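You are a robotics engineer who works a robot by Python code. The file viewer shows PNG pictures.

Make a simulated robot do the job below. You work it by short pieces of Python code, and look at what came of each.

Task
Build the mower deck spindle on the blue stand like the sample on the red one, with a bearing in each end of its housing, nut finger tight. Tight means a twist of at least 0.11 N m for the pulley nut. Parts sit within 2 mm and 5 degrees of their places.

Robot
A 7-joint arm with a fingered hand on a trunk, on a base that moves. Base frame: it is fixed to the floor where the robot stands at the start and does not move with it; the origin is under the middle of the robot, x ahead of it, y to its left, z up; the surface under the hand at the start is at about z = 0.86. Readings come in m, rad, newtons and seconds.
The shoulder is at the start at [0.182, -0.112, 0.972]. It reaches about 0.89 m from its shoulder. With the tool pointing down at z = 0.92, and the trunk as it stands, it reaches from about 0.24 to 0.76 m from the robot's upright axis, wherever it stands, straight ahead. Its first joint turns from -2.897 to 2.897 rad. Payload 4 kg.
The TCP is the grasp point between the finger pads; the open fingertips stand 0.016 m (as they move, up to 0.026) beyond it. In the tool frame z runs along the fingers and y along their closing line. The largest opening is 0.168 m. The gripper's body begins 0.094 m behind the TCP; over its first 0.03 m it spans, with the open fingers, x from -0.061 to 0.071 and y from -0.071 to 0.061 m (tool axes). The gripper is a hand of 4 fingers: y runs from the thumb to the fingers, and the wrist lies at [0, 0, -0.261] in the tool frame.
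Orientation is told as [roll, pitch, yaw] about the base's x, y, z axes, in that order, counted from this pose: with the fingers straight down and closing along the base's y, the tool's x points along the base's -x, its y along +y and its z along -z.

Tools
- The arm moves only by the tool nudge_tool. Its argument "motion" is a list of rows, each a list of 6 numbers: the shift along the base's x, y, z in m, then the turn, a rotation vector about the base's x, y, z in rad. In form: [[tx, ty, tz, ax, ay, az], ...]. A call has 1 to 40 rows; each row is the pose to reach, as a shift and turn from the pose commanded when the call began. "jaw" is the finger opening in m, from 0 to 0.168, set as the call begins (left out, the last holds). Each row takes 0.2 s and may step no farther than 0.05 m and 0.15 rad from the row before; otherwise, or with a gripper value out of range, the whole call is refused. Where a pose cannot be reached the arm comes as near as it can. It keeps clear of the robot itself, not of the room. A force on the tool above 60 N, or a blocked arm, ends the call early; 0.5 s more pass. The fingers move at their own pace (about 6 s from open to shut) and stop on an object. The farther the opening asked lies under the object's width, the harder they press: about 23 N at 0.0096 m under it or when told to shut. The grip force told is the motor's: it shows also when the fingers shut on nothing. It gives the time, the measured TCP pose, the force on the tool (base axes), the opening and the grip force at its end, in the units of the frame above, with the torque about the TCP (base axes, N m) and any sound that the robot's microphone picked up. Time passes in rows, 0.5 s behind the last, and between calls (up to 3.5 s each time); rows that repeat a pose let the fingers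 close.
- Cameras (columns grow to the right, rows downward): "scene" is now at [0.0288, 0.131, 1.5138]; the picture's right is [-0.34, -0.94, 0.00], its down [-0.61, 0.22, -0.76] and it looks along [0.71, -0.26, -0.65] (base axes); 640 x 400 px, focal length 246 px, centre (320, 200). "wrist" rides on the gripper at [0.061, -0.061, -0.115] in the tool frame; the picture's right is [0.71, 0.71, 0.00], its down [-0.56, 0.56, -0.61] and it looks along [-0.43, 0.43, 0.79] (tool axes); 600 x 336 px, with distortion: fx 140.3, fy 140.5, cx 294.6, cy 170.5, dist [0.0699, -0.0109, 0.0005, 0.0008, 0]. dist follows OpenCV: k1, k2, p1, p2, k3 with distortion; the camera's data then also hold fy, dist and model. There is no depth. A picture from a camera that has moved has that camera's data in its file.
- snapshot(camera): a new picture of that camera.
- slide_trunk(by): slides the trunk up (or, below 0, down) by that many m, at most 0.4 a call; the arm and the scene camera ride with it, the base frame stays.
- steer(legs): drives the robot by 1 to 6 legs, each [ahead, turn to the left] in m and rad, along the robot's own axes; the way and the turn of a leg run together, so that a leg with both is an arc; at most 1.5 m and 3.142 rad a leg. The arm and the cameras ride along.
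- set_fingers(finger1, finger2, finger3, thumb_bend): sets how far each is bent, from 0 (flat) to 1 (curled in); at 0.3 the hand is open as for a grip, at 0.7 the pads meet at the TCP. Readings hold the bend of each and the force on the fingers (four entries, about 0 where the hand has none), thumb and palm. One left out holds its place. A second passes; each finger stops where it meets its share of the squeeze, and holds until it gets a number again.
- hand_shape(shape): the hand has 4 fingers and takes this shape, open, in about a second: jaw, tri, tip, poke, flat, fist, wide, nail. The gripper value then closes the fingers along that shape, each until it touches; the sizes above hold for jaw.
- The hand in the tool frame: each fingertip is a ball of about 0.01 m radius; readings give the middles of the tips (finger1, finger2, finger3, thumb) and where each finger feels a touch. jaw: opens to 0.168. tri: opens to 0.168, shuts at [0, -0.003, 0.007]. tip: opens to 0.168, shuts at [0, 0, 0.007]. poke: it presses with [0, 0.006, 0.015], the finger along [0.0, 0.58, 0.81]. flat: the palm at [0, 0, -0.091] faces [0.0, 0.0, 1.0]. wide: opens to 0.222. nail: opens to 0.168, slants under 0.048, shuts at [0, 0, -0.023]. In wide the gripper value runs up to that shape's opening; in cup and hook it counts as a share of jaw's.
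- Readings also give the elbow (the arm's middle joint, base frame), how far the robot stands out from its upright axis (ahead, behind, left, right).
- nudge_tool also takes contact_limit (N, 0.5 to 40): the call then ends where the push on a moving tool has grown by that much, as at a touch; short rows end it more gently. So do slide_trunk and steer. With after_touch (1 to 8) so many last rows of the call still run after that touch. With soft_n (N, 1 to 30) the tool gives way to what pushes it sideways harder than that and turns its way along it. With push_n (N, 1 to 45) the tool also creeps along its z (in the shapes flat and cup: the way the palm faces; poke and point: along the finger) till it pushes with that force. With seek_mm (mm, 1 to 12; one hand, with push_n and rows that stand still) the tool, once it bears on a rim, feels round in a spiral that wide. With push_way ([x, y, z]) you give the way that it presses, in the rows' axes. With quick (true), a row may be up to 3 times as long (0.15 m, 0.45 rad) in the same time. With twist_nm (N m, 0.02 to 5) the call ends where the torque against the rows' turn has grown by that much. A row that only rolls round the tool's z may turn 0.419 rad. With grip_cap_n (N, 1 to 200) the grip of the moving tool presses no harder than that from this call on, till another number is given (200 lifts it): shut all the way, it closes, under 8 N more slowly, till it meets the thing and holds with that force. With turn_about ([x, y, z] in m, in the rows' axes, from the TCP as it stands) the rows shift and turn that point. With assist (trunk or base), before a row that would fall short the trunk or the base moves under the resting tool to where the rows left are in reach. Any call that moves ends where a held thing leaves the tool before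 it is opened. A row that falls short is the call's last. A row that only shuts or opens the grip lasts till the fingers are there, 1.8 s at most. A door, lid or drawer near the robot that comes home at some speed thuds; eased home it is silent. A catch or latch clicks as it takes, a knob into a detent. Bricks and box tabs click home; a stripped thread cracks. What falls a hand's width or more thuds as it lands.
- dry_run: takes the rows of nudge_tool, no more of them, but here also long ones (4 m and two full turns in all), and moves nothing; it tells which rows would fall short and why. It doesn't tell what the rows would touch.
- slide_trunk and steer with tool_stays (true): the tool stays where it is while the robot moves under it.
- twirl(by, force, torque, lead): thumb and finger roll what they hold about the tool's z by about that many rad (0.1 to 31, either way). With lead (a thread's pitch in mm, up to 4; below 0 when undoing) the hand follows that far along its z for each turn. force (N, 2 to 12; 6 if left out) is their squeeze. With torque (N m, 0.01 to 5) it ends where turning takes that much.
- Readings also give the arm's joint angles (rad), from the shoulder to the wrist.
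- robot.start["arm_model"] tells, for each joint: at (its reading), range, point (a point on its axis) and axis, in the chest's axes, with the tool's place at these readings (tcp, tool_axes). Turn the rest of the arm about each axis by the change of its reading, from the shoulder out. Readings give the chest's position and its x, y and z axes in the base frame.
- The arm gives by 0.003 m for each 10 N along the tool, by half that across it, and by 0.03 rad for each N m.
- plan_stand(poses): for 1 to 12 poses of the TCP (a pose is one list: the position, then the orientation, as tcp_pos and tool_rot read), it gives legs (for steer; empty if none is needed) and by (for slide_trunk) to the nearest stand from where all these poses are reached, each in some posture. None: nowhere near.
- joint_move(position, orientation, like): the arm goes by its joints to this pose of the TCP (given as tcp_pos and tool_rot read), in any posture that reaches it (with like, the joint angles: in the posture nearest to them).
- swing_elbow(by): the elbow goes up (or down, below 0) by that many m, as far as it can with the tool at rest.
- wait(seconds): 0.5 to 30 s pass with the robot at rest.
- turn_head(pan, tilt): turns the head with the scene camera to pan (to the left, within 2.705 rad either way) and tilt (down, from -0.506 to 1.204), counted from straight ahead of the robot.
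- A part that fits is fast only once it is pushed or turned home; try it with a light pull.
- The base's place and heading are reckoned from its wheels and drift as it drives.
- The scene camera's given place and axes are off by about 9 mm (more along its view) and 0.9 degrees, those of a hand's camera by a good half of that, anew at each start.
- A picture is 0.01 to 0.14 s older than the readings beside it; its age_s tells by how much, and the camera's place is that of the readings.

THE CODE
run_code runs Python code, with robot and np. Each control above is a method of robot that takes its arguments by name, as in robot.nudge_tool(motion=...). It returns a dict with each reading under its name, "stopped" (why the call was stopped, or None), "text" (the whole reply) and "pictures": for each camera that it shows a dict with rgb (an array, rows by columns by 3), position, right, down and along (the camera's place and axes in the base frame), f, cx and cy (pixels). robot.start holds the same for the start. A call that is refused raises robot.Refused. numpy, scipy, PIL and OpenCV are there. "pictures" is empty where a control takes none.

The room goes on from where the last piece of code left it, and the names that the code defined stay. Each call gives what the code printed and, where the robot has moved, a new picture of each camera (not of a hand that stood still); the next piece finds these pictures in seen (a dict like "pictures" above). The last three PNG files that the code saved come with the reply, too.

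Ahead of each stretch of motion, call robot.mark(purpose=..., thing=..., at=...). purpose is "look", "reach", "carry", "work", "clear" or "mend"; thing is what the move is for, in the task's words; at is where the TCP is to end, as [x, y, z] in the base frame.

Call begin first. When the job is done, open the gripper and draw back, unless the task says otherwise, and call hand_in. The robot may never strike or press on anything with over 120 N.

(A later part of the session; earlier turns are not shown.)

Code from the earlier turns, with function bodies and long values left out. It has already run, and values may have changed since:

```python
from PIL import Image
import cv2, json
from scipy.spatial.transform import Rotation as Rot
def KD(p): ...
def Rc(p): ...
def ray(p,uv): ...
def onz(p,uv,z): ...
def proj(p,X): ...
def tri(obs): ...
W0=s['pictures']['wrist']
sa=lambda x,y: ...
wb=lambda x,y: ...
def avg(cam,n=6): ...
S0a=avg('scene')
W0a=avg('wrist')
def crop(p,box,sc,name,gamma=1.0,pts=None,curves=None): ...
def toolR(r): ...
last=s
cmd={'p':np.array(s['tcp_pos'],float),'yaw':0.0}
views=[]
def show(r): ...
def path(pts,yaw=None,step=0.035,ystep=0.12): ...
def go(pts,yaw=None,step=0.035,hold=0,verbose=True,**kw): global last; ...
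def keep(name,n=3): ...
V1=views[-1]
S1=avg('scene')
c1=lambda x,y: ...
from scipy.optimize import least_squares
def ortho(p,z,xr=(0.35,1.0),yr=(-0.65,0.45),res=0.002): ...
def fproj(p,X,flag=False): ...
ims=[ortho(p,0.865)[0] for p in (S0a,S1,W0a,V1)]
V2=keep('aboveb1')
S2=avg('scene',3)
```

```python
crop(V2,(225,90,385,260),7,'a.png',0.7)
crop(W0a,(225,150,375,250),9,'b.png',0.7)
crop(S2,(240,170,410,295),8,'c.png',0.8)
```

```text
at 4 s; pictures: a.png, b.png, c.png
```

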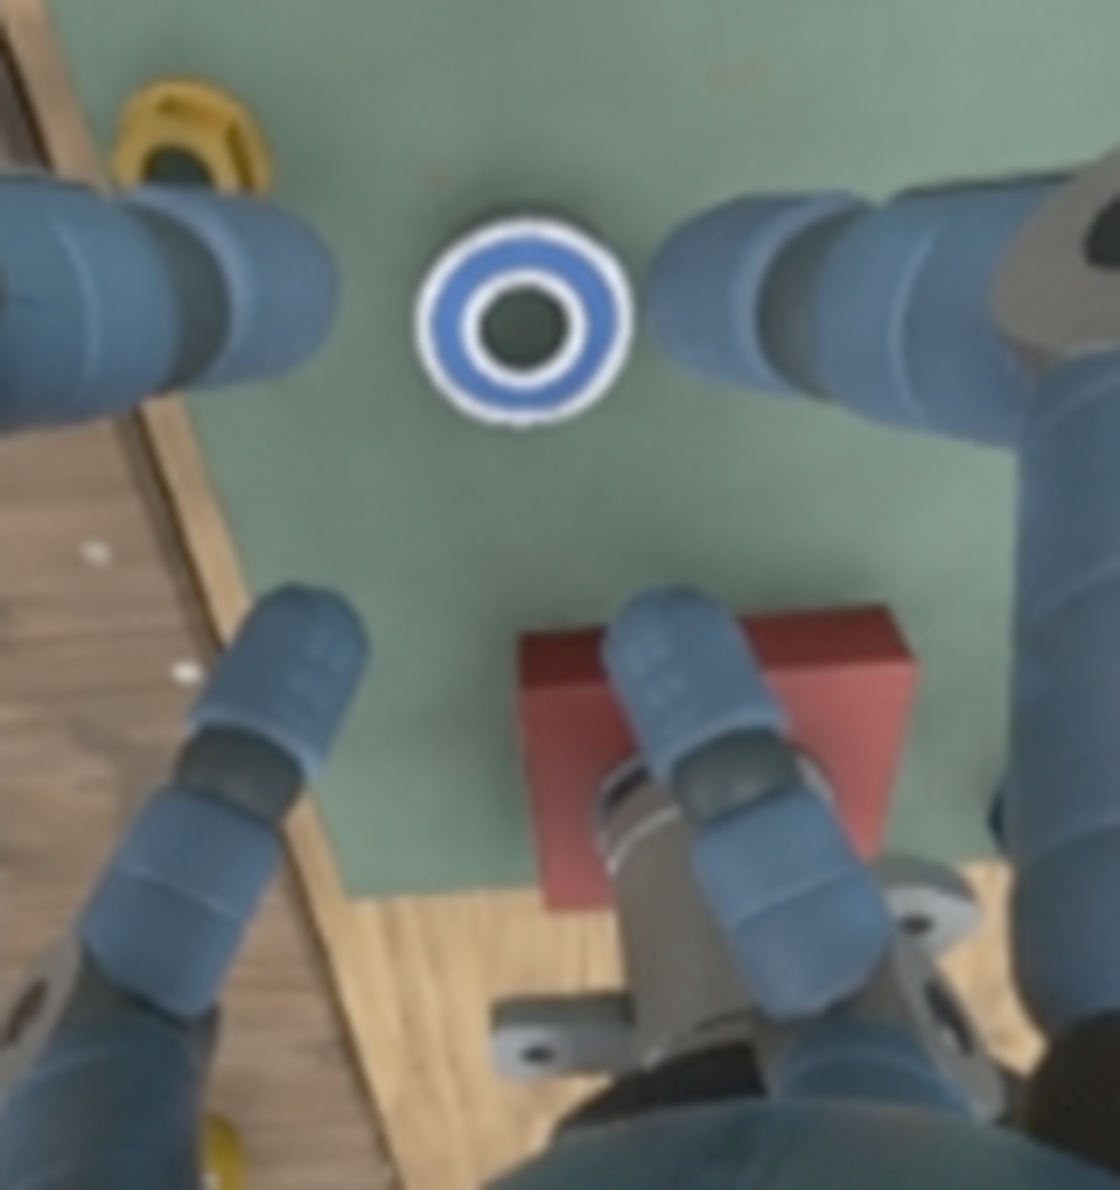

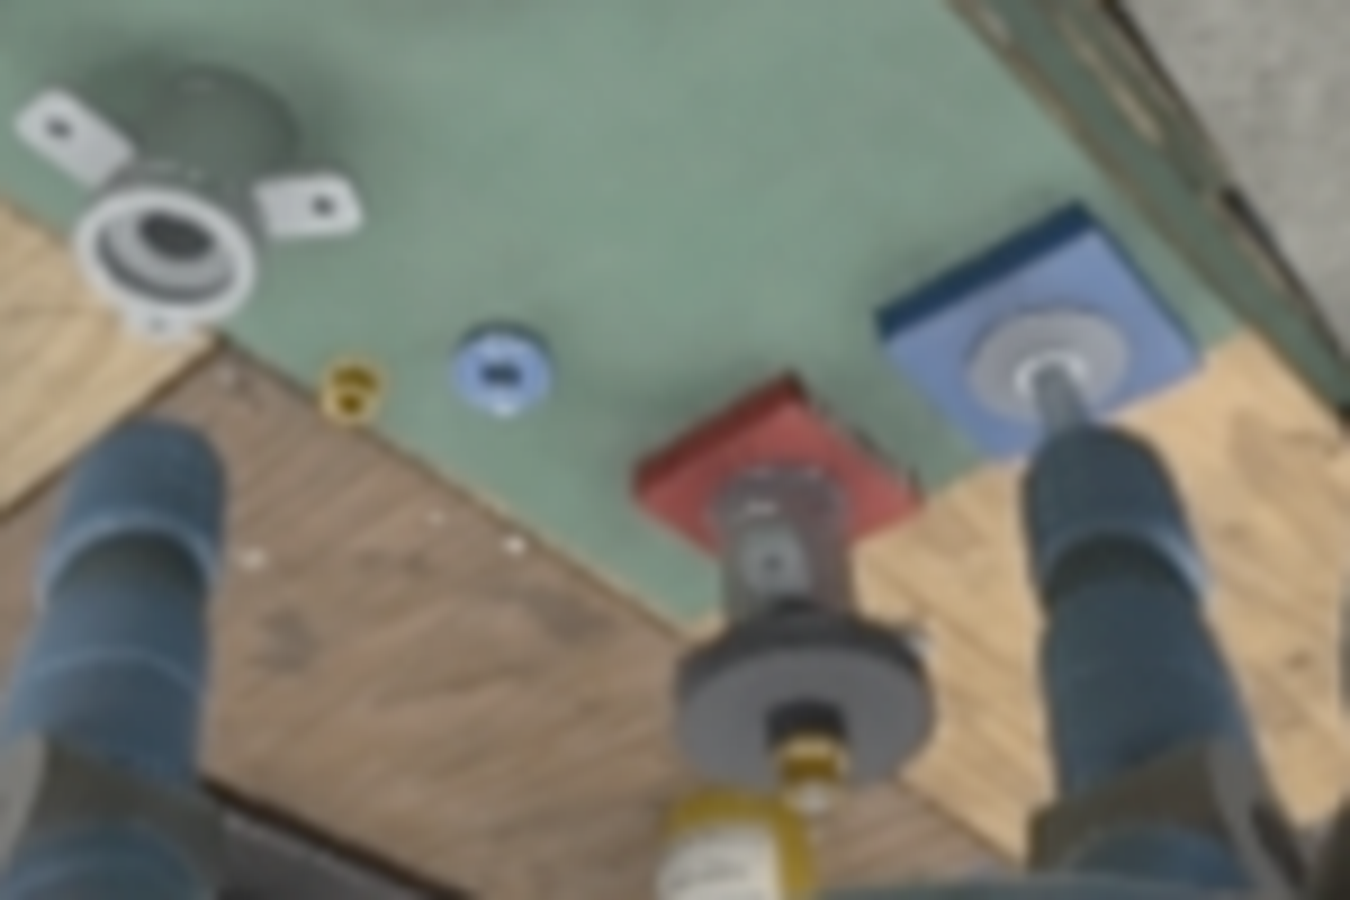

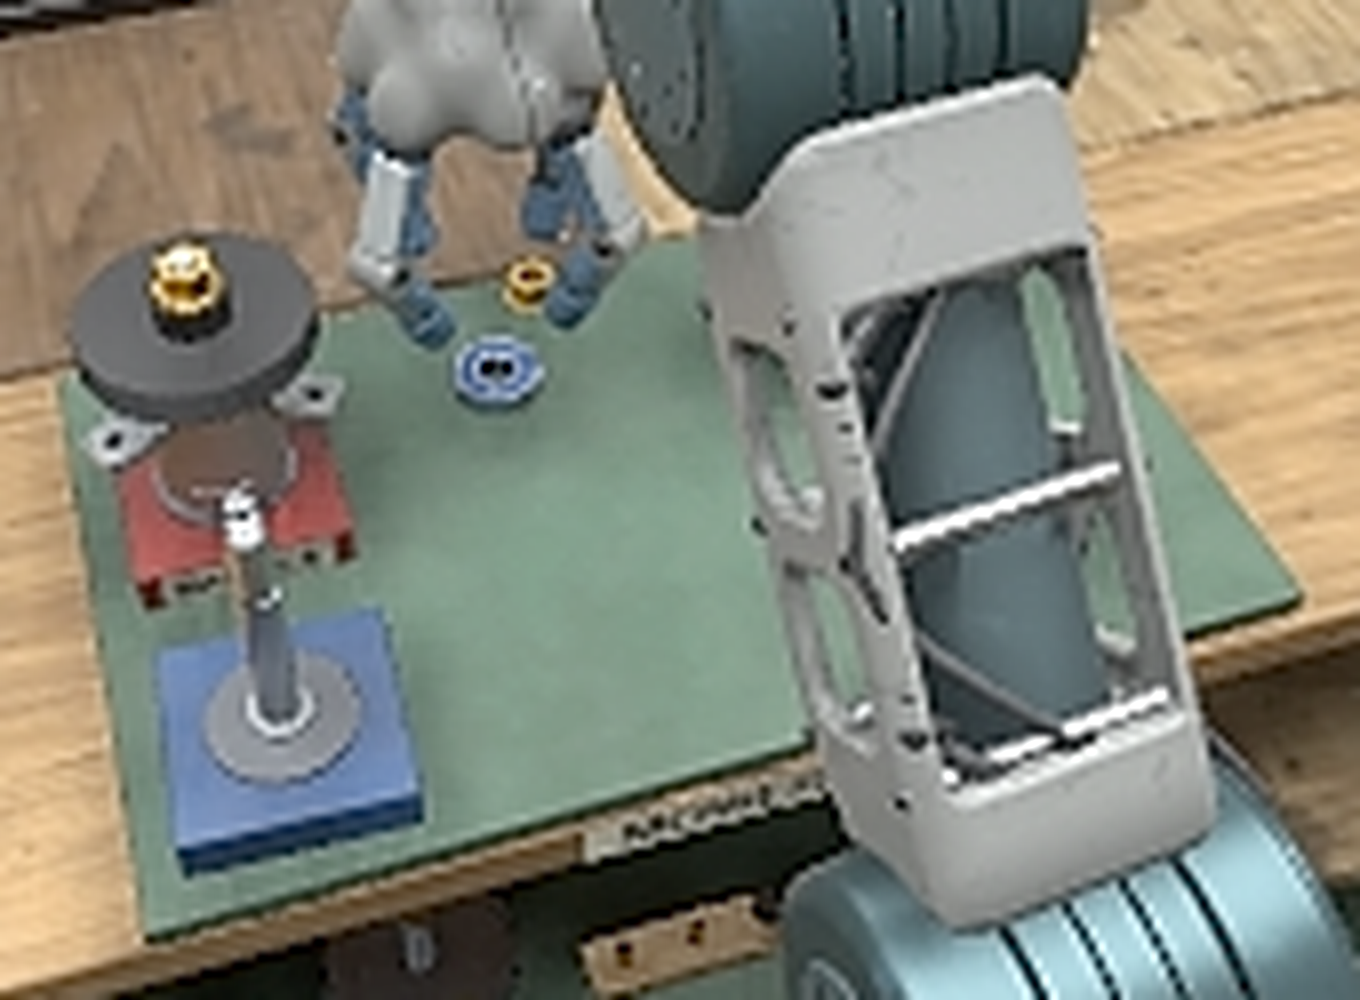

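```python
def cc(x0,y0,sc): return lambda x,y:(x0+(x+.5)/sc-.5,y0+(y+.5)/sc-.5)
OBS=[]
def add(p,f,d,sig=0.4):
    for k,q in d.items(): OBS.append((p,k,np.array(f(*q)),sig))
add(W0a,cc(225,150,9),dict(b1=(503,375),spA=(514,544),spB=(435,517),spC=(250,558),spD=(228,372),e1=(60,129),e2=(322,205),e3=(159,324),ht=(166,257),rmm=(803,397),rmmb=(790,370),rpm=(636,495),rmp=(925,508),bmm=(1097,226),bpm=(884,340),bpmb=(876,316),bmp=(1206,366),mpp=(688,622),mmp=(1245,328),st=(813,799),fl=(1048,366),se=(770,564)))
add(V1,cc(240,140,9),dict(b1=(183,143),spA=(96,451),mpp=(308,622),rmm=(610,308),rmmb=(598,270),bmm=(1127,153),bpm=(762,255),bpmb=(751,213),bmp=(1146,406),fl=(969,342),st=(520,887),se=(541,516),sh=(1148,765)))
add(V1,cc(125,0,6),dict(e1=(306,247),e2=(688,570)))
add(V2,cc(225,90,7),dict(b1=(524,326),spA=(186,672),spB=(95,551),mpp=(350,897),rmm=(917,662),rmmb=(886,604),rpm=(522,690),se=(916,923)))
add(V2,cc(100,20,3.2),dict(spC=(24,436),spD=(334,206)))
add(S2,cc(240,170,8),dict(b1=(496,368),bmp=(180,848),bmm=(420,792),bpm=(380,606),mmp=(147,935),mpp=(58,378),se=(314,394),fl=(283,716),rmp=(138,583),rmm=(353,532),st=(183,260),sh=(239,497)))
add(S0a,cc(235,175,7),dict(spC=(358,105),spD=(527,170)))
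add(S0a,cc(290,185,13),dict(e1=(805,187),e2=(612,318),e3=(538,135),ht=(655,165)))
CAL={'w':np.zeros(6),'s':np.zeros(6)}
def corr(p,c=None):
    if c is None: c=CAL['w' if 'dist' in p else 's']
    q=dict(p); R=Rc(p); U,_,Vt=np.linalg.svd(R); R=U@Vt
    q['position']=np.array(p['position'])+R@c[:3]; R2=R@Rot.from_rotvec(c[3:]).as_matrix()
    q['right'],q['down'],q['along']=R2.T; return q
FT=[(V2,V2,3,cc(225,90,7)(250,290),1.5),(V2,V2,0,cc(225,90,7)(738,290),1.5),(V2,V2,1,cc(225,90,7)(668,650),1.),(V2,V2,2,cc(225,90,7)(305,647),1.),(S2,V2,0,cc(240,170,8)(432,325),.6),(S2,V2,3,cc(240,170,8)(568,307),.6),(S1,V1,1,cc(280,110,8)(290,762),.6),(S1,V1,0,cc(280,110,8)(438,765),.6)][:6]
def BA(useft=True):
    names=sorted({o[1] for o in OBS}); X0=[tri([(corr(o[0]),o[2]) for o in OBS if o[1]==n])[0] for n in names]
    def res(x):
        cw,cs=x[:6],x[6:12]; X=dict(zip(names,x[12:].reshape(-1,3))); out=[]; cache={}
        def C(p):
            if id(p) not in cache: cache[id(p)]=corr(p,cw if 'dist' in p else cs)
            return cache[id(p)]
        for p,n,uv,sg in OBS: out+=list((fproj(C(p),X[n])[0]-uv)/sg)
        if useft:
            for p,v,i,uv,sg in FT: out+=list((fproj(C(p),v['tcp']+v['R']@v['tips'][i])[0]-uv)/sg)
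        out+=list(cw/np.r_[[.004]*3,[.007]*3])+list(cs/np.r_[[.007]*3,[.012]*3])
        for g in (['rmm','rpm','rmp','bmm','bpm','bmp'],['e1','e2','e3'],['mpp','mmp','rmmb','bpmb'],['spA','spB','spC','spD']):
            zz=np.array([X[n][2] for n in g]); out+=list((zz-zz.mean())/0.0005)
        return np.array(out)
    f=least_squares(res,np.r_[CAL['w'],CAL['s'],np.ravel(X0)],loss='soft_l1',x_scale=0.001)
    sd=np.sqrt(np.diag(np.linalg.inv(f.jac.T@f.jac)))
    print('rms',np.sqrt(np.mean(f.fun**2)),'\nw',f.x[:6],sd[:6],'\ns',f.x[6:12],sd[6:12])
    return f,dict(zip(names,f.x[12:].reshape(-1,3))),dict(zip(names,sd[12:].reshape(-1,3)))
f,X,SD=BA(False); print(X['b1'],X['sh'],X['mpp'])
f,X,SD=BA(True)
for n in X: print(n,X[n],SD[n])
print(f.fun[2*len(OBS):2*len(OBS)+12])
CAL['w'],CAL['s']=f.x[:6],f.x[6:12]
```

```text
rms 3.9281271299899165 
w [-0.0037  0.0009  0.0034 -0.002   0.0047 -0.0099] [0.0035 0.0035 0.0047 0.0036 0.0051 0.0054] 
s [ 0.0169  0.0002 -0.0132 -0.0005 -0.0023  0.0028] [0.0064 0.005  0.0058 0.0056 0.0071 0.0057]
[ 0.6513 -0.0369  0.8866] [0.4875 0.0961 1.0209] [0.7263 0.1552 0.8755]
rms 4.537235089185517 
w [-0.002   0.0019  0.0108  0.0008  0.008  -0.0128] [0.001  0.0011 0.0033 0.0023 0.0035 0.005 ] 
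s [ 0.0147  0.0034 -0.0066 -0.0022 -0.0045 -0.0013] [0.006  0.0049 0.0047 0.0057 0.0068 0.0056]
b1 [ 0.6498 -0.0326  0.883 ] [0.0011 0.002  0.0032]
bmm [0.4381 0.0581 0.8915] [0.0011 0.0019 0.0029]
bmp [0.4448 0.1454 0.8916] [0.0012 0.0021 0.0029]
bpm [0.5261 0.0519 0.8916] [0.0012 0.0019 0.0029]
bpmb [0.5265 0.0538 0.8714] [0.0013 0.0022 0.003 ]
e1 [ 0.6305 -0.2207  0.9254] [0.0019 0.0022 0.0033]
e2 [ 0.5983 -0.1491  0.9254] [0.0016 0.002  0.0033]
e3 [ 0.6787 -0.1572  0.9255] [0.0024 0.0023 0.0033]
fl [0.4848 0.0986 0.8967] [0.0012 0.0021 0.0031]
ht [ 0.6372 -0.1763  0.9413] [0.003  0.0022 0.0039]
mmp [0.4285 0.1625 0.8711] [0.0019 0.0023 0.003 ]
mpp [0.7233 0.1582 0.8713] [0.0014 0.0024 0.003 ]
rmm [0.5694 0.0539 0.8913] [0.0013 0.0019 0.0029]
rmmb [0.571  0.0544 0.8714] [0.0011 0.0019 0.003 ]
rmp [0.5726 0.1412 0.8915] [0.0018 0.0022 0.0029]
rpm [0.6587 0.0527 0.8914] [0.0011 0.0021 0.0029]
se [0.5914 0.0565 0.9529] [0.001  0.0019 0.0028]
sh [0.487  0.0989 1.0164] [0.001  0.0023 0.0029]
spA [0.7484 0.0631 0.8637] [0.0022 0.0033 0.0042]
spB [0.7579 0.0215 0.8638] [0.0022 0.003  0.0042]
spC [ 0.9345 -0.0235  0.8639] [0.0053 0.0031 0.0042]
spD [ 0.7509 -0.0972  0.8638] [0.0022 0.0021 0.0042]
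st [0.6148 0.096  1.0166] [0.0014 0.0024 0.0031]
[  1.3682   0.7209  -1.6018   1.2421   0.0982  -0.9619   1.2145  -1.1473  27.0105  -4.0251  -5.8329 -17.3169]
at 4 s; pictures: none, as the robot has not moved
```

```python
for o,rr in zip(OBS,f.fun[:2*len(OBS)].reshape(-1,2)):
    if np.abs(rr).max()>1.5: print(o[0].get('name','scene'),o[1],rr)
FT=FT[:4]+[(S2,V2,1,cc(240,170,8)(432,325),.6),(S2,V2,0,cc(240,170,8)(568,307),.6),(S1,V1,1,cc(280,110,8)(290,762),.6),(S1,V1,0,cc(280,110,8)(438,765),.6)]
for p,v,i,uv,sg in FT[4:]: print(uv,fproj(corr(p),v['tcp']+v['tips']@v['R'].T).round(1).tolist())
```

```text
start spC [-31.665   20.8349]
start spD [0.4011 2.3497]
start bpmb [ 0.4398 -1.8924]
start se [ 1.3381 -1.5976]
mid1 mpp [-1.5333 -0.5888]
aboveb1 rmm [ 1.7282 -0.3247]
scene spC [ -8.8022 -29.1062]
(293.5625, 210.1875) [[309.8, 207.8], [293.7, 210.1], [291.7, 199.7], [307.1, 197.5]]
(310.5625, 207.9375) [[309.8, 207.8], [293.7, 210.1], [291.7, 199.7], [307.1, 197.5]]
(315.8125, 204.8125) [[334.4, 205.2], [315.3, 204.5], [317.0, 192.0], [335.9, 193.2]]
(334.3125, 205.1875) [[334.4, 205.2], [315.3, 204.5], [317.0, 192.0], [335.9, 193.2]]
at 4 s; pictures: none, as the robot has not moved
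```

```python
OBS=[o for o in OBS if not (o[1]=='spC' and o[0] is W0a)]
f,X,SD=BA(False); print(X['b1'],X['sh'],X['mpp'])
f,X,SD=BA(True)
for n in X: print(n,X[n],SD[n])
print(f.fun[2*len(OBS):2*len(OBS)+16])
CAL['w'],CAL['s']=f.x[:6],f.x[6:12]
def circ(c,r,n=72,a0=0,a1=2*np.pi):
    a=np.linspace(a0,a1,n); return np.c_[c[0]+r*np.cos(a),c[1]+r*np.sin(a),np.full(n,c[2])]
crop(V2,(270,110,330,160),18,'a.png',0.8,curves=[fproj(corr(V2),circ(X['b1'],rr)) for rr in (0.02,0.0085)])
```

```text
rms 2.5716044898885446 
w [-0.0021  0.0011  0.0032  0.0009  0.004  -0.0097] [0.0031 0.0035 0.0046 0.0033 0.0048 0.0053] 
s [ 0.0166  0.0007 -0.0144 -0.0013 -0.0014  0.0018] [0.0063 0.005  0.0057 0.0056 0.0069 0.0056]
[ 0.6498 -0.0369  0.886 ] [0.4861 0.0962 1.0206] [0.7249 0.1551 0.8747]
rms 2.4662356422491545 
w [-0.0021  0.0022  0.0114  0.0028  0.0098 -0.0132] [0.001  0.0009 0.0018 0.002  0.0026 0.0048] 
s [ 0.014   0.0015 -0.0072 -0.0054 -0.0044 -0.0036] [0.0049 0.0041 0.0041 0.0053 0.006  0.0049]
b1 [ 0.6497 -0.0319  0.8817] [0.001  0.0012 0.0021]
bmm [0.4376 0.0587 0.8904] [0.0011 0.0013 0.0018]
bmp [0.4442 0.146  0.8905] [0.0011 0.0016 0.0018]
bpm [0.5257 0.0525 0.8905] [0.0011 0.0013 0.0018]
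bpmb [0.5261 0.0545 0.8701] [0.0013 0.0017 0.002 ]
e1 [ 0.6309 -0.2204  0.9243] [0.0018 0.0013 0.0021]
e2 [ 0.5985 -0.1487  0.9243] [0.0015 0.0012 0.0021]
e3 [ 0.6786 -0.1566  0.9244] [0.0024 0.0016 0.0022]
fl [0.4843 0.0993 0.8956] [0.0011 0.0015 0.0022]
ht [ 0.6371 -0.1757  0.9403] [0.0029 0.0014 0.003 ]
mmp [0.4279 0.1632 0.8699] [0.0018 0.0019 0.0019]
mpp [0.723  0.1591 0.87  ] [0.0013 0.0019 0.0019]
rmm [0.569  0.0546 0.8903] [0.0012 0.0013 0.0018]
rmmb [0.5705 0.0551 0.8702] [0.001  0.0014 0.0019]
rmp [0.572  0.1419 0.8904] [0.0017 0.0017 0.0018]
rpm [0.6585 0.0535 0.8903] [0.001  0.0016 0.0018]
se [0.5911 0.0572 0.9521] [0.0009 0.0012 0.0016]
sh [0.4868 0.0996 1.0157] [0.001  0.0016 0.0016]
spA [0.7491 0.0649 0.8613] [0.002  0.0027 0.0032]
spB [0.7587 0.0232 0.8613] [0.0021 0.0024 0.0032]
spC [ 0.9372 -0.0218  0.8614] [0.005  0.0023 0.0033]
spD [ 0.752  -0.0966  0.8613] [0.002  0.0013 0.0032]
st [0.6147 0.097  1.0154] [0.0014 0.0017 0.0018]
[ 1.2089  0.4931 -1.5433  1.0592  0.0817 -0.9361  0.9753 -1.1395  0.4775 -0.6359 -1.0348 -0.7602 -0.5455 -0.8344  0.4409 -0.2028]
at 4 s; pictures: a.png
```

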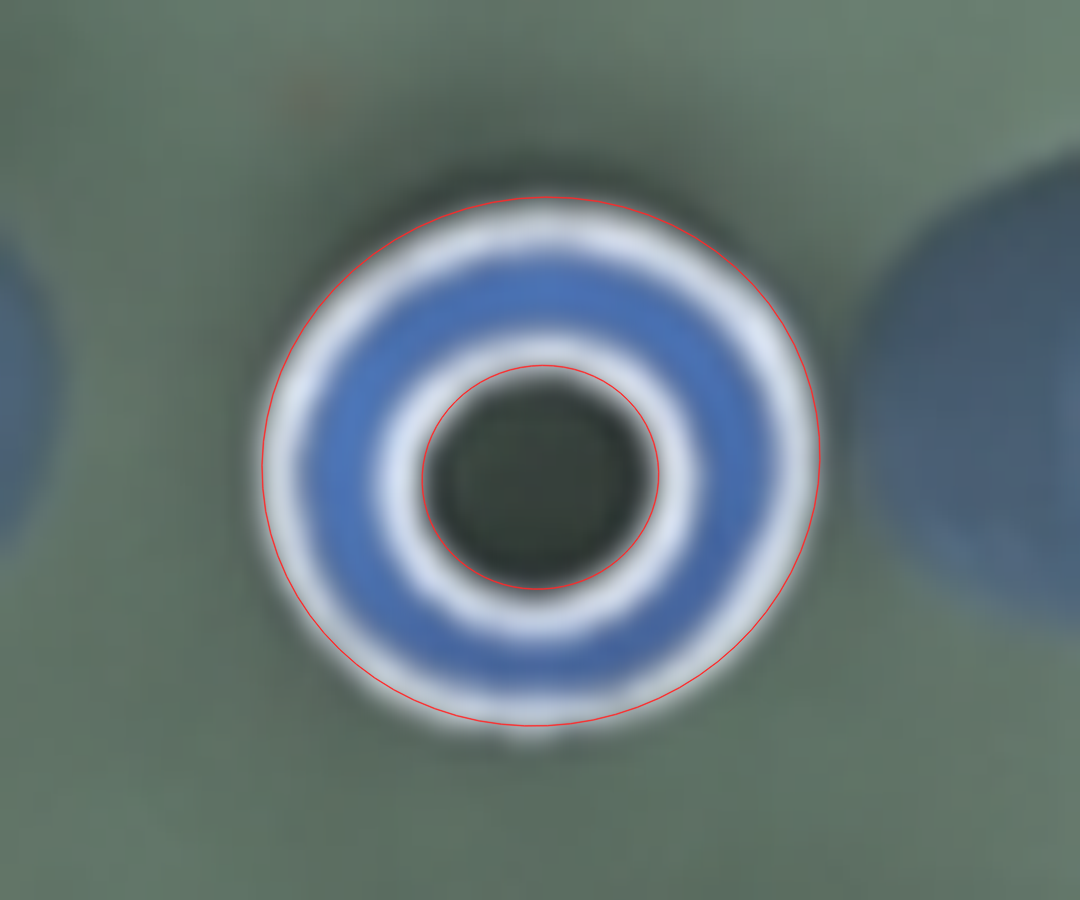

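```python
OBS=[o for o in OBS if not (o[1]=='spC' and o[0] is S0a)]
add(W0a,cc(225,150,9),dict(spC=(250,558)))
f,X,SD=BA(True); CAL['w'],CAL['s']=f.x[:6],f.x[6:12]; print(X['b1'],X['mpp'],X['sh'])
def rel(rows,verbose=True,**kw):
    global last
    rows=[[float(v) for v in (list(q)+[0,0,0])[:6]] for q in rows]
    r=robot.nudge_tool(motion=rows,**kw); last=r
    cmd['p']=np.array(r['tcp_pos'],float); cmd['yaw']=r['tool_rot'][2]
    if verbose: print(brief(r))
    return r
def brief(r): return '\n'.join(l for l in r['text'].split('\n') if not l.startswith(('elbow','trunk travel','robot x','stands out','chest','head pan','bend')))
def go(pts,yaw=None,step=0.035,hold=0,**kw):
    if np.ndim(pts)==1: pts=[pts]
    rows=path(pts,yaw,step); rows+=[rows[-1]]*hold
    return rel(rows,**kw)
cmd['p']=np.array(last['tcp_pos']); cmd['yaw']=last['tool_rot'][2]
t=np.array([0.6497,-0.033,0.896])
rows=path([[t[0],t[1],0.915],t],step=0.008)
rows+=[list(t-cmd['p']-[0,0,0.001*i])+[0,0,0] for i in range(1,18)]
rows+=[list(np.array(rows[-1])+[0,0,0.0012,0,0,0])]
robot.mark(purpose='reach',thing='lower bearing',at=[0.6497,-0.033,0.888])
r=rel(rows,contact_limit=2.5,after_touch=1,jaw=0.056)
V3=keep('atb1'); crop(V3,(220,95,380,225),8,'a.png',0.8)
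```

```text
rms 3.0011265205670905 
w [-0.0019  0.002   0.0115  0.0022  0.0086 -0.015 ] [0.001  0.0009 0.0017 0.002  0.0026 0.0048] 
s [ 0.012  -0.0004 -0.005  -0.0079 -0.0021 -0.0056] [0.0047 0.0041 0.004  0.0053 0.0058 0.0048]
[ 0.6498 -0.0321  0.8818] [0.7227 0.1586 0.8702] [0.4868 0.0991 1.0156]
t: 9.0
tcp_pos: [0.6487, -0.0357, 0.8915]
tool_rot: [0.005, 0.001, 0.652]
contact_force: [0.8, 1.4, -0.7]
wrist_torque: [0.01, 0.0, -0.01]
opening: 0.0552
grasp_force: 0.0
shape: jaw
finger forces: [0.1, 0.0, 0.0, 0.0, 0.0, 0.0]
fingertips: [[0.0374, 0.0001, 0.0054], [-0.0001, 0.0368, 0.0072], [-0.0367, -0.0009, 0.0072], [0.0003, -0.0375, 0.0063]]
joint angles: [0.394, -0.456, 0.553, 1.513, -0.01, 1.077, -2.154]
joints allow a turn about the tool's z of: [5.411, -0.873]
a touch in row 18; it went on from row 27
at 9 s; pictures: scene, wrist, a.png
```

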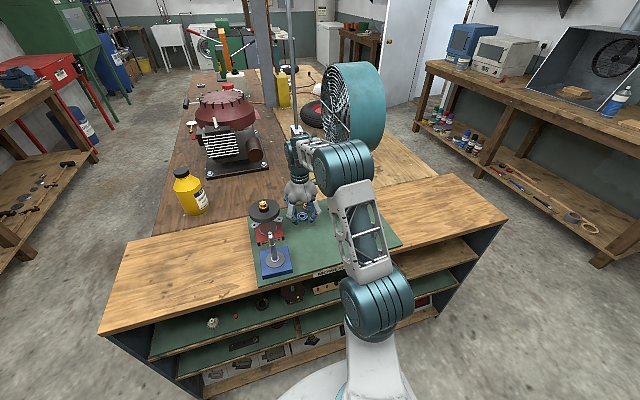

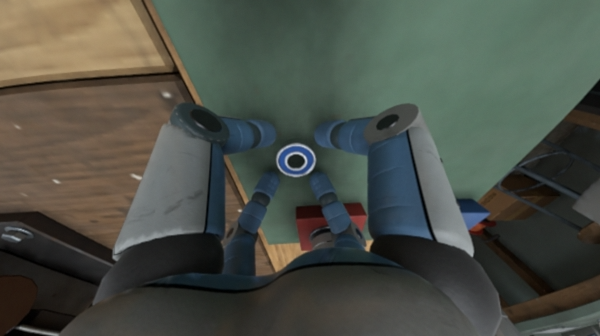

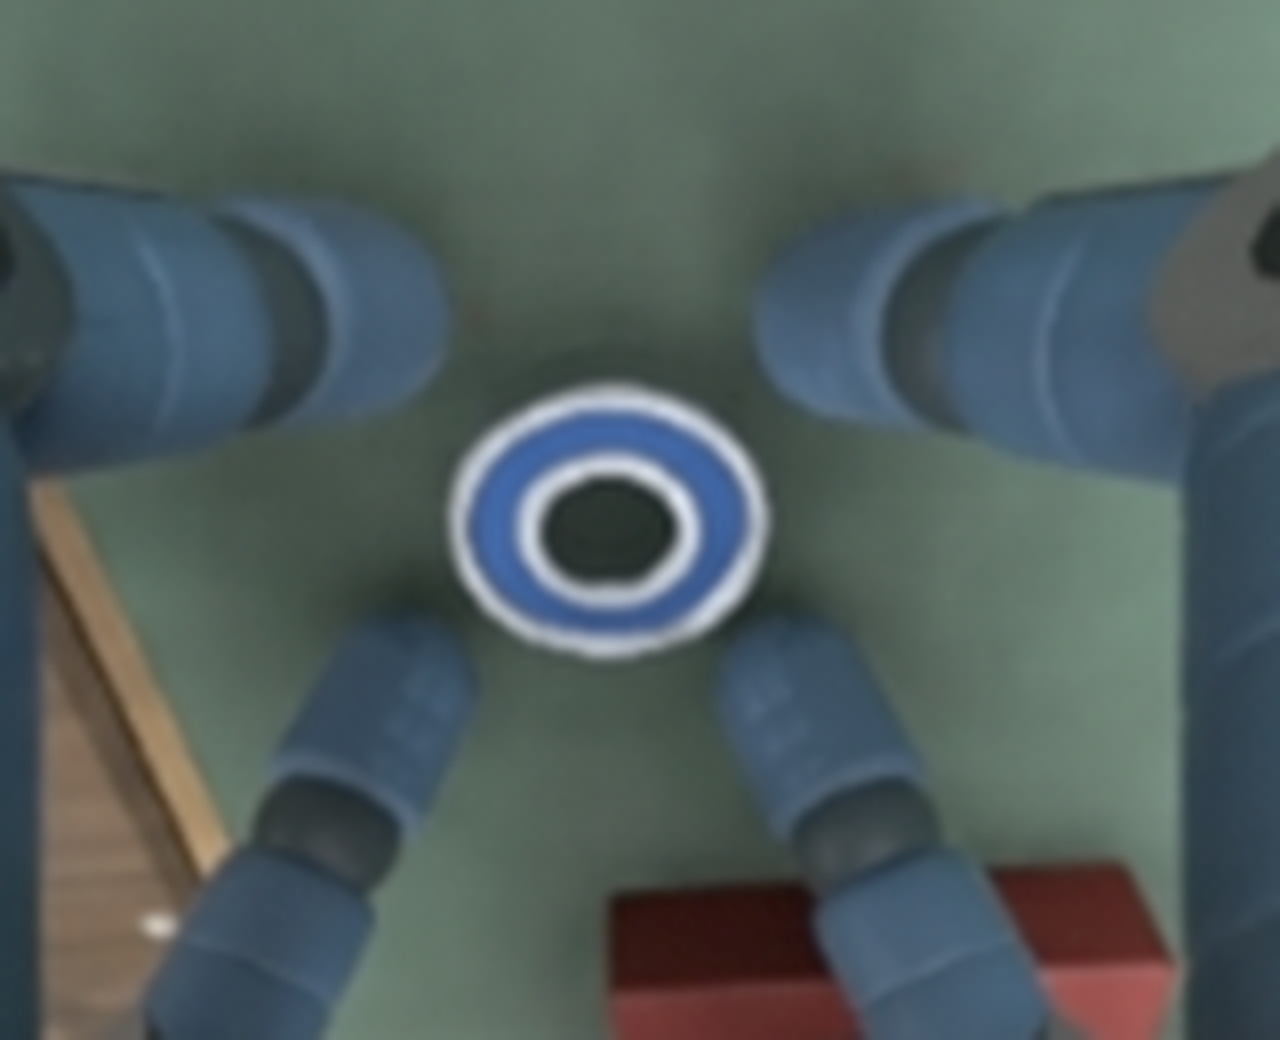

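```python
for v in views: print(v['name'],v['R'].T@(v['position']-v['tcp']),Rot.from_matrix((v['R'].T@Rc(v))@(views[0]['R'].T@Rc(views[0])).T).as_rotvec())
OBS=[o for o in OBS if o[1]!='spC']
add(V3,cc(220,95,8),dict(b1=(608,531),spA=(157,924),rmm=(1173,962),rmmb=(1125,860),rpm=(612,992)))
f,X,SD=BA(False); print(X['b1'],X['sh'],X['mpp'])
for o,rr in zip(OBS,f.fun[:2*len(OBS)].reshape(-1,2)):
    if np.abs(rr).max()>1.5: print(o[0].get('name','scene'),o[1],rr)
CAL['w'],CAL['s']=f.x[:6],f.x[6:12]
def sph(p,c,r,n=40):
    d=c-p['position'];L=np.linalg.norm(d);d=d/L;a=np.cross(d,[0,0,1.]);a/=np.linalg.norm(a);b=np.cross(d,a);t=np.linspace(0,2*np.pi,n)[:,None]
    return fproj(p,c-d*r*r/L+r*np.sqrt(1-(r/L)**2)*(a*np.cos(t)+b*np.sin(t)))
q=corr(V3)
crop(V3,(220,95,380,225),8,'a.png',0.8,curves=[sph(q,V3['tcp']+V3['R']@t,0.0095) for t in V3['tips']]+[fproj(q,circ(X['b1'],rr)) for rr in (0.02,0.0085)])
```

```text
start [ 0.0597 -0.0585 -0.1158] [ 0. -0.  0.]
mid1 [ 0.0607 -0.0598 -0.1169] [-0.0003  0.0041 -0.0012]
aboveb1 [ 0.0608 -0.0596 -0.116 ] [ 0.0001 -0.0006 -0.0004]
atb1 [ 0.0606 -0.0592 -0.1138] [ 0.001  -0.0016 -0.0003]
Traceback (most recent call last):
  File "code13", line 5, in <module>
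    f,X,SD=BA(False); print(X['b1'],X['sh'],X['mpp'])
           ~~^^^^^^^
  File "code9", line 35, in BA
    f=least_squares(res,np.r_[CAL['w'],CAL['s'],np.ravel(X0)],loss='soft_l1',x_scale=0.001)
  File "code9", line 33, in res
    zz=np.array([X[n][2] for n in g]); out+=list((zz-zz.mean())/0.0005)
                 ~^^^
KeyError: 'spC'
at 9 s; pictures: none, as the robot has not moved
```

```python
GROUPS=[['rmm','rpm','rmp','bmm','bpm','bmp'],['e1','e2','e3'],['mpp','mmp','rmmb','bpmb'],['spA','spB','spD']]
def BA(useft=True,sp=0.0005,sr=0.002,extra=None):
    names=sorted({o[1] for o in OBS}); X0=[tri([(corr(o[0]),o[2]) for o in OBS if o[1]==n])[0] for n in names]
    vs=[v for v in views if any(o[0] is v for o in OBS)]; vi={id(v):i for i,v in enumerate(vs)}; k=12+6*len(vs)
    def res(x):
        cw,cs=x[:6],x[6:12]; dv=x[12:k].reshape(-1,6); X=dict(zip(names,x[k:].reshape(-1,3))); out=[]; cache={}
        def C(p):
            if id(p) not in cache: cache[id(p)]=corr(p,cw+dv[vi[id(p)]] if 'dist' in p else cs)
            return cache[id(p)]
        for p,n,uv,sg in OBS: out+=list((fproj(C(p),X[n])[0]-uv)/sg)
        for p,v,i,uv,sg in (FT if useft else FT[4:]): out+=list((fproj(C(p),v['tcp']+v['R']@v['tips'][i])[0]-uv)/sg)
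        out+=list(cw/np.r_[[.004]*2,.006,[.007]*3])+list(cs/np.r_[[.007]*2,.01,[.012]*3])+list((dv/np.r_[[sp]*3,[sr]*3]).ravel())
        for g in GROUPS:
            zz=np.array([X[n][2] for n in g]); out+=list((zz-zz.mean())/0.0005)
        out+=list((X['sh'][:2]-X['fl'][:2])/0.0007)
        if extra: out+=list(extra(X))
        return np.array(out)
    f=least_squares(res,np.r_[CAL['w'],CAL['s'],np.zeros(k-12),np.ravel(X0)],loss='soft_l1',x_scale=0.001)
    sd=np.sqrt(np.diag(np.linalg.inv(f.jac.T@f.jac)))
    print('rms',np.sqrt(np.mean(f.fun**2)),'cost',f.cost,'\nw',f.x[:6],sd[:6],'\ns',f.x[6:12],sd[6:12],'\n',f.x[12:k].reshape(-1,6))
    return f,dict(zip(names,f.x[k:].reshape(-1,3))),dict(zip(names,sd[k:].reshape(-1,3)))
f,X,SD=BA(False,1e-5,1e-5); print(X['b1'],X['sh'],X['mpp'])
f,X,SD=BA(False); print(X['b1'],X['sh'],X['mpp'])
for o,rr in zip(OBS,f.fun[:2*len(OBS)].reshape(-1,2)):
    if np.abs(rr).max()>1.5: print(o[0].get('name','scene'),o[1],rr)
CAL['w'],CAL['s']=f.x[:6],f.x[6:12]
def sph(p,c,r,n=40):
    d=c-p['position'];L=np.linalg.norm(d);d=d/L;a=np.cross(d,[0,0,1.]);a/=np.linalg.norm(a);b=np.cross(d,a);t=np.linspace(0,2*np.pi,n)[:,None]
    return fproj(p,c-d*r*r/L+r*np.sqrt(1-(r/L)**2)*(a*np.cos(t)+b*np.sin(t)))
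q=corr(V3)
crop(V3,(220,95,380,225),8,'a.png',0.8,curves=[sph(q,V3['tcp']+V3['R']@t,0.0095) for t in V3['tips']]+[fproj(q,circ(X['b1'],rr)) for rr in (0.02,0.0085)])
```

```text
rms 0.6258230309733601 cost 29.809423901249637 
w [-0.0038  0.0029  0.0076  0.0046  0.0119 -0.01  ] [0.0032 0.0025 0.0024 0.0034 0.0031 0.0044] 
s [ 0.0089 -0.0008 -0.0119 -0.0068  0.0029 -0.0027] [0.0048 0.0039 0.0042 0.0049 0.0062 0.0045] 
 [[ 0. -0. -0.  0.  0. -0.]
 [-0.  0.  0. -0. -0.  0.]
 [ 0. -0. -0.  0.  0. -0.]
 [-0.  0.  0. -0. -0.  0.]]
[ 0.6501 -0.0333  0.882 ] [0.4866 0.1003 1.0174] [0.7242 0.1584 0.8713]
rms 0.5343295815034613 cost 23.122501063910455 
w [-0.0018  0.0028  0.0082  0.0031  0.0065 -0.0066] [0.0032 0.0024 0.0024 0.0039 0.0044 0.0059] 
s [ 0.0062 -0.0005 -0.0087 -0.0067  0.0064  0.0006] [0.005  0.004  0.0046 0.005  0.0065 0.0056] 
 [[ 0.0002 -0.0001 -0.      0.0004  0.0017 -0.0005]
 [-0.0001  0.      0.0001 -0.     -0.0009 -0.0002]
 [ 0.0002 -0.0003 -0.0001  0.001   0.0008  0.0002]
 [-0.0004  0.0005  0.     -0.0012 -0.0009  0.0001]]
[ 0.649  -0.0338  0.8842] [0.4872 0.1    1.0177] [0.7235 0.1565 0.8726]
start spD [-0.2145  1.6761]
start bpmb [ 0.0444 -1.5258]
at 9 s; pictures: a.png
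```

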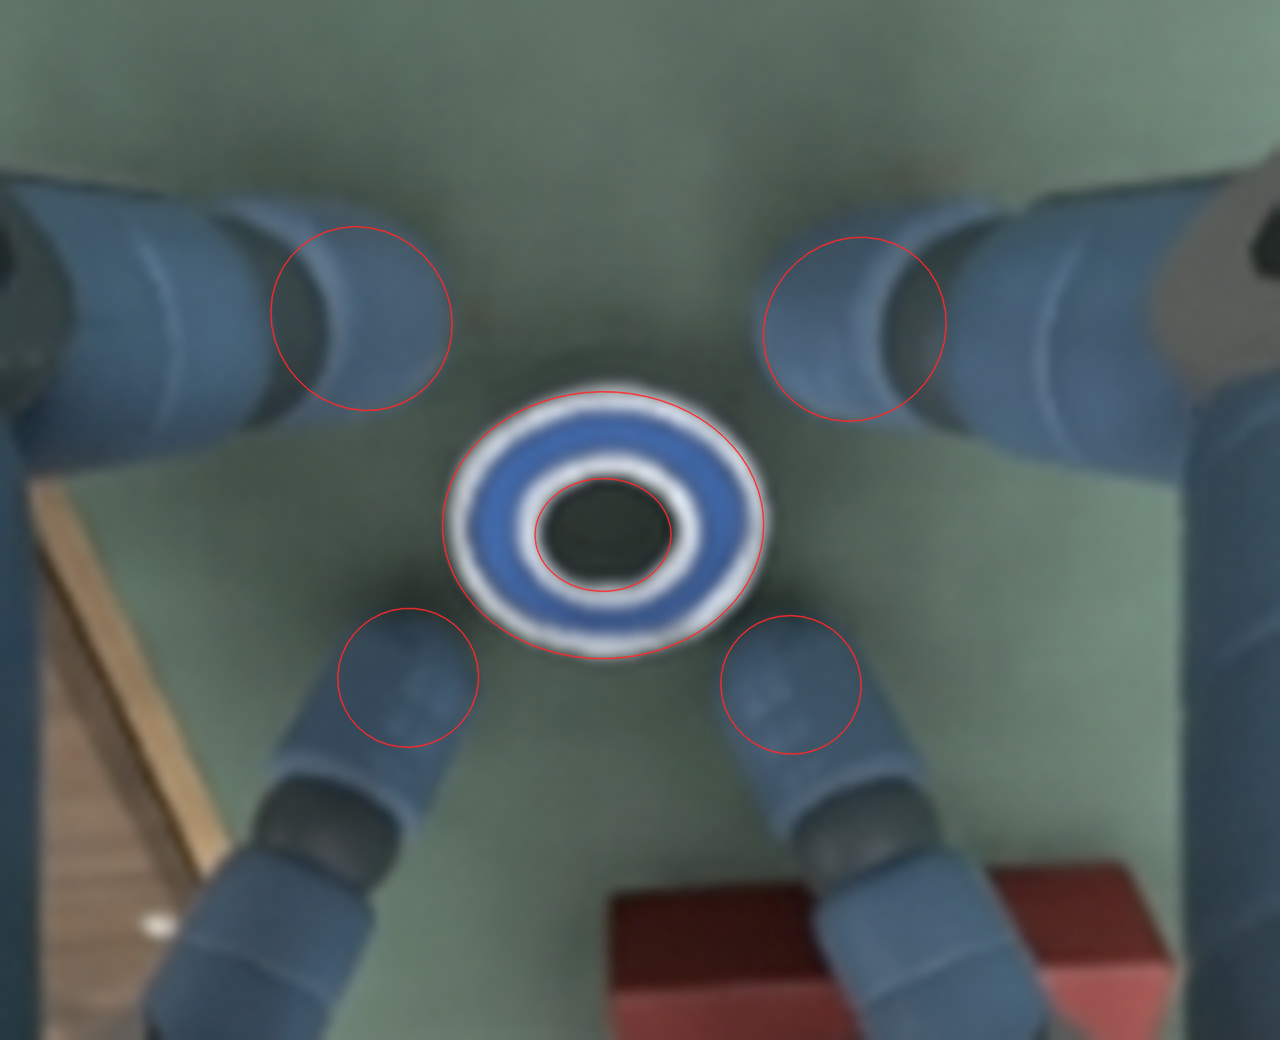

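```python
robot.mark(purpose='reach',thing='lower bearing',at=[0.649,-0.034,0.890])
r=rel([[0.0003,0.0015,0]]*5,jaw=0.031)
V4=keep('gripb1'); q=corr(V4)
crop(V4,(220,95,380,225),8,'a.png',0.8,curves=[sph(q,V4['tcp']+V4['R']@t,0.0095) for t in V4['tips']]+[fproj(q,circ(X['b1'],rr)) for rr in (0.02,0.0085)])
print(V4['R'].T@(V4['position']-V4['tcp']))
```

```text
t: 10.5
tcp_pos: [0.6497, -0.0337, 0.8908]
tool_rot: [0.005, 0.0, 0.652]
contact_force: [0.0, -0.3, 0.4]
mean force: [-0.34, 0.04, 0.6]
wrist_torque: [0.03, -0.02, -0.05]
opening: 0.0368
grasp_force: 12.0
shape: jaw
finger forces: [8.8, 10.0, 9.2, 0.1, 10.0, 0.1]
fingertips: [[0.0266, -0.0003, 0.0053], [-0.0003, 0.0268, 0.0058], [-0.0259, 0.0011, 0.0061], [-0.0003, -0.0261, 0.0066]]
touch: [[0.0208, -0.0007, 0.006], [0.0012, 0.0203, 0.006], [-0.0186, 0.0012, 0.0053], [-0.0006, -0.0192, 0.0062]]
joint angles: [0.391, -0.454, 0.555, 1.511, -0.01, 1.077, -2.15]
joints allow a turn about the tool's z of: [5.411, -0.873]
[ 0.0608 -0.0597 -0.115 ]
at 11 s; pictures: scene, wrist, a.png
```

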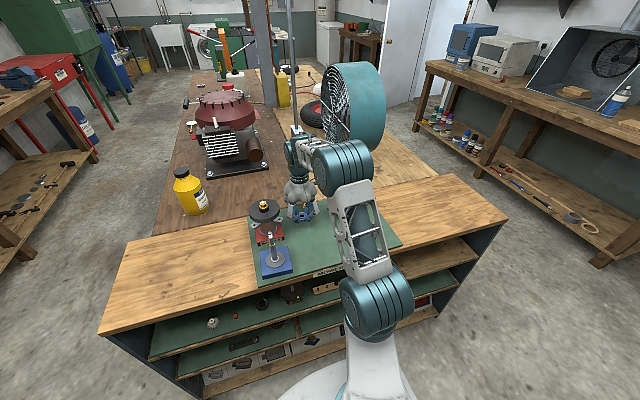

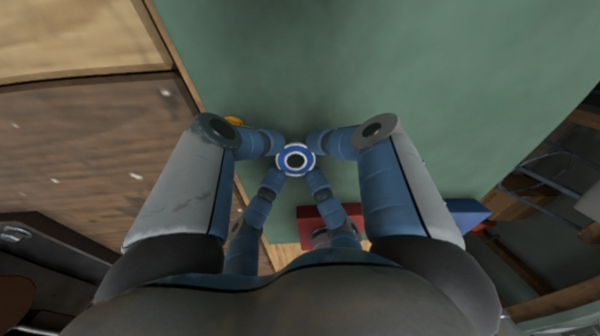

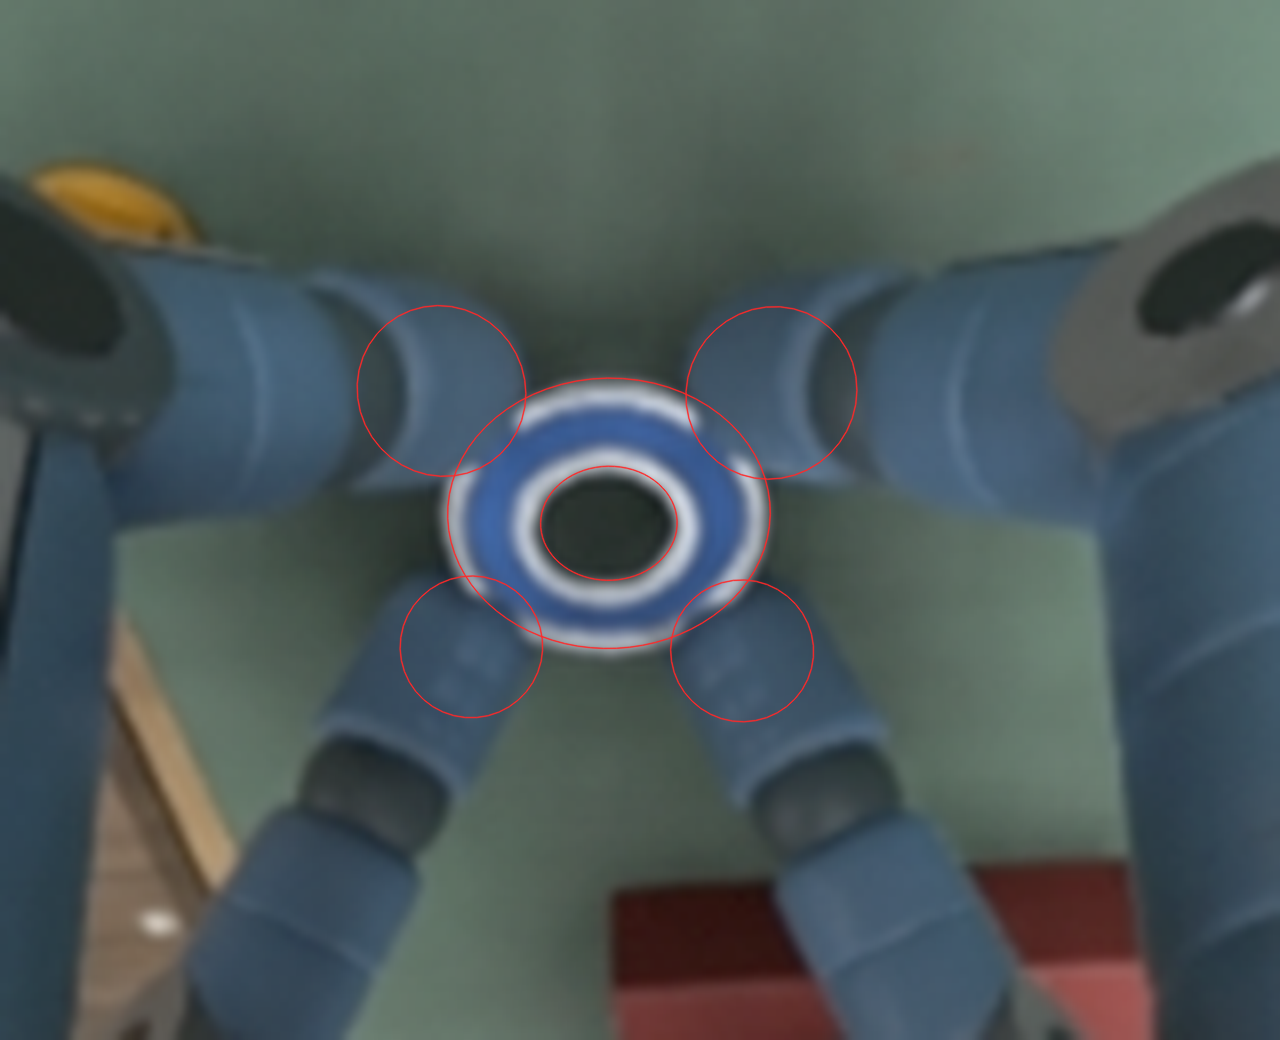

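```python
CAMOFF=np.array([0.0605,-0.0594,-0.1155])
def est(r):
    p=r['pictures'].get('wrist') if r.get('pictures') else None
    t=np.array(r['tcp_pos'])
    return t if p is None else 0.5*(t+p['position']-toolR(r)@CAMOFF)
cmd['p']=est(last)
robot.mark(purpose='carry',thing='lower bearing',at=[0.487,0.100,0.930])
r=go([[0.648,-0.034,0.93],[0.60,-0.015,1.02],[0.495,0.055,1.055]],yaw=0.785,step=0.03)
V5=keep('nearshaft'); q=corr(V5)
crop(V5,(240,110,360,220),10,'a.png',0.8)
```

```text
t: 12.6
tcp_pos: [0.5639, 0.0047, 1.0423]
tool_rot: [-0.004, -0.008, 0.741]
contact_force: [-0.4, 0.6, 0.1]
wrist_torque: [-0.03, -0.03, -0.03]
opening: 0.0304
grasp_force: 0.1
shape: jaw
finger forces: [0.0, 0.0, 0.0, 0.0, 0.0, 0.0]
fingertips: [[0.0248, -0.0007, 0.0065], [-0.0002, 0.0234, 0.0062], [-0.0243, -0.0001, 0.0057], [-0.0004, -0.0238, 0.0066]]
joint angles: [0.365, -0.545, 0.113, 1.604, -0.009, 1.417, -2.124]
joints allow a turn about the tool's z of: [5.411, -0.873]
heard: thud
stopped in row 9: the held thing left the tool; the commanded pose is now the measured one
at 13 s; pictures: scene, wrist, a.png
```

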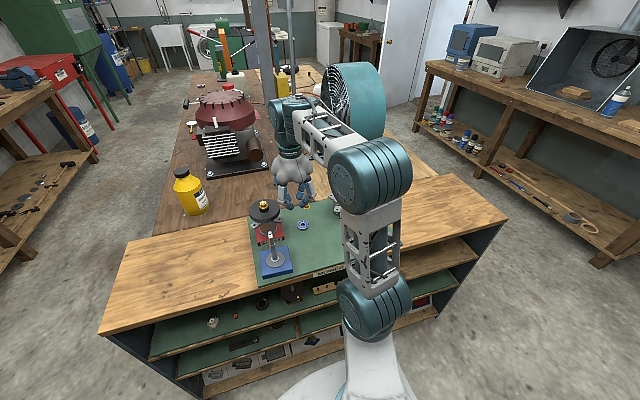

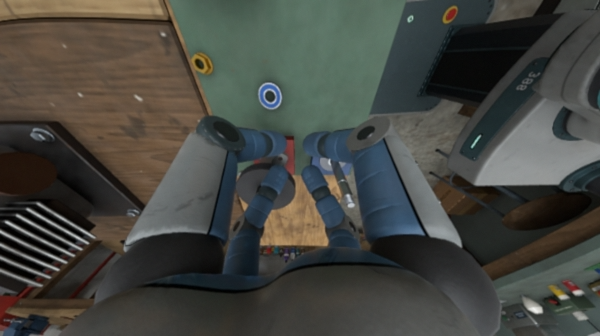

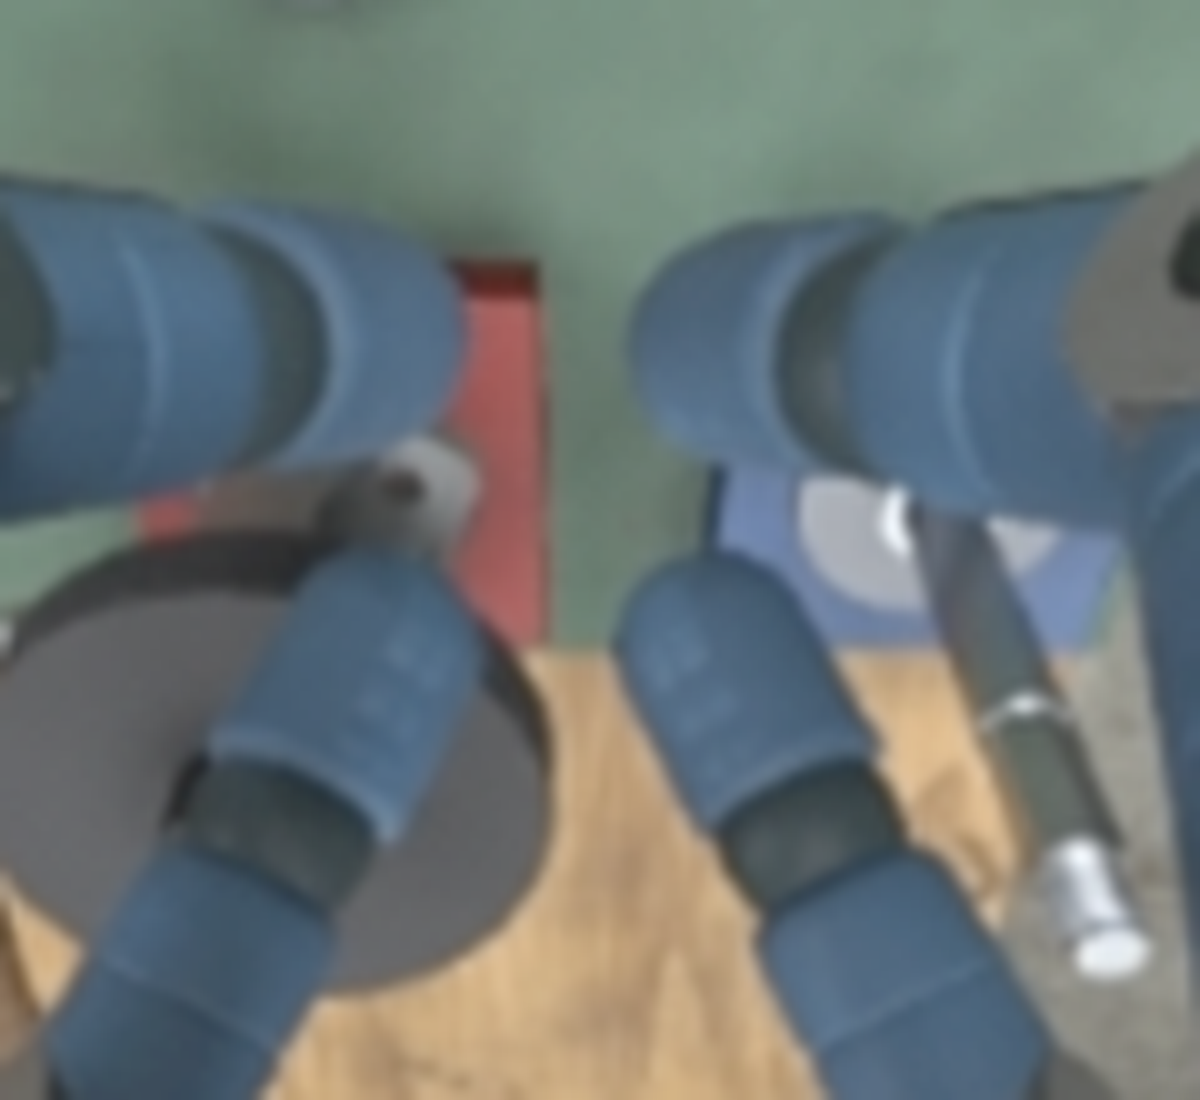

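```python
S5=avg('scene',3)
crop(V5,(180,40,300,120),10,'a.png',0.8)
crop(V5,(310,150,370,215),16,'b.png',0.6)
crop(S5,(240,170,410,295),8,'c.png',0.8)
print(onz(corr(V5),(269.5,95.5),0.8843),onz(corr(S5),(302,224),0.8843))
```

```text
[ 0.6072 -0.0261  0.8843] [ 0.6083 -0.0225  0.8843]
at 13 s; pictures: a.png, b.png, c.png
```

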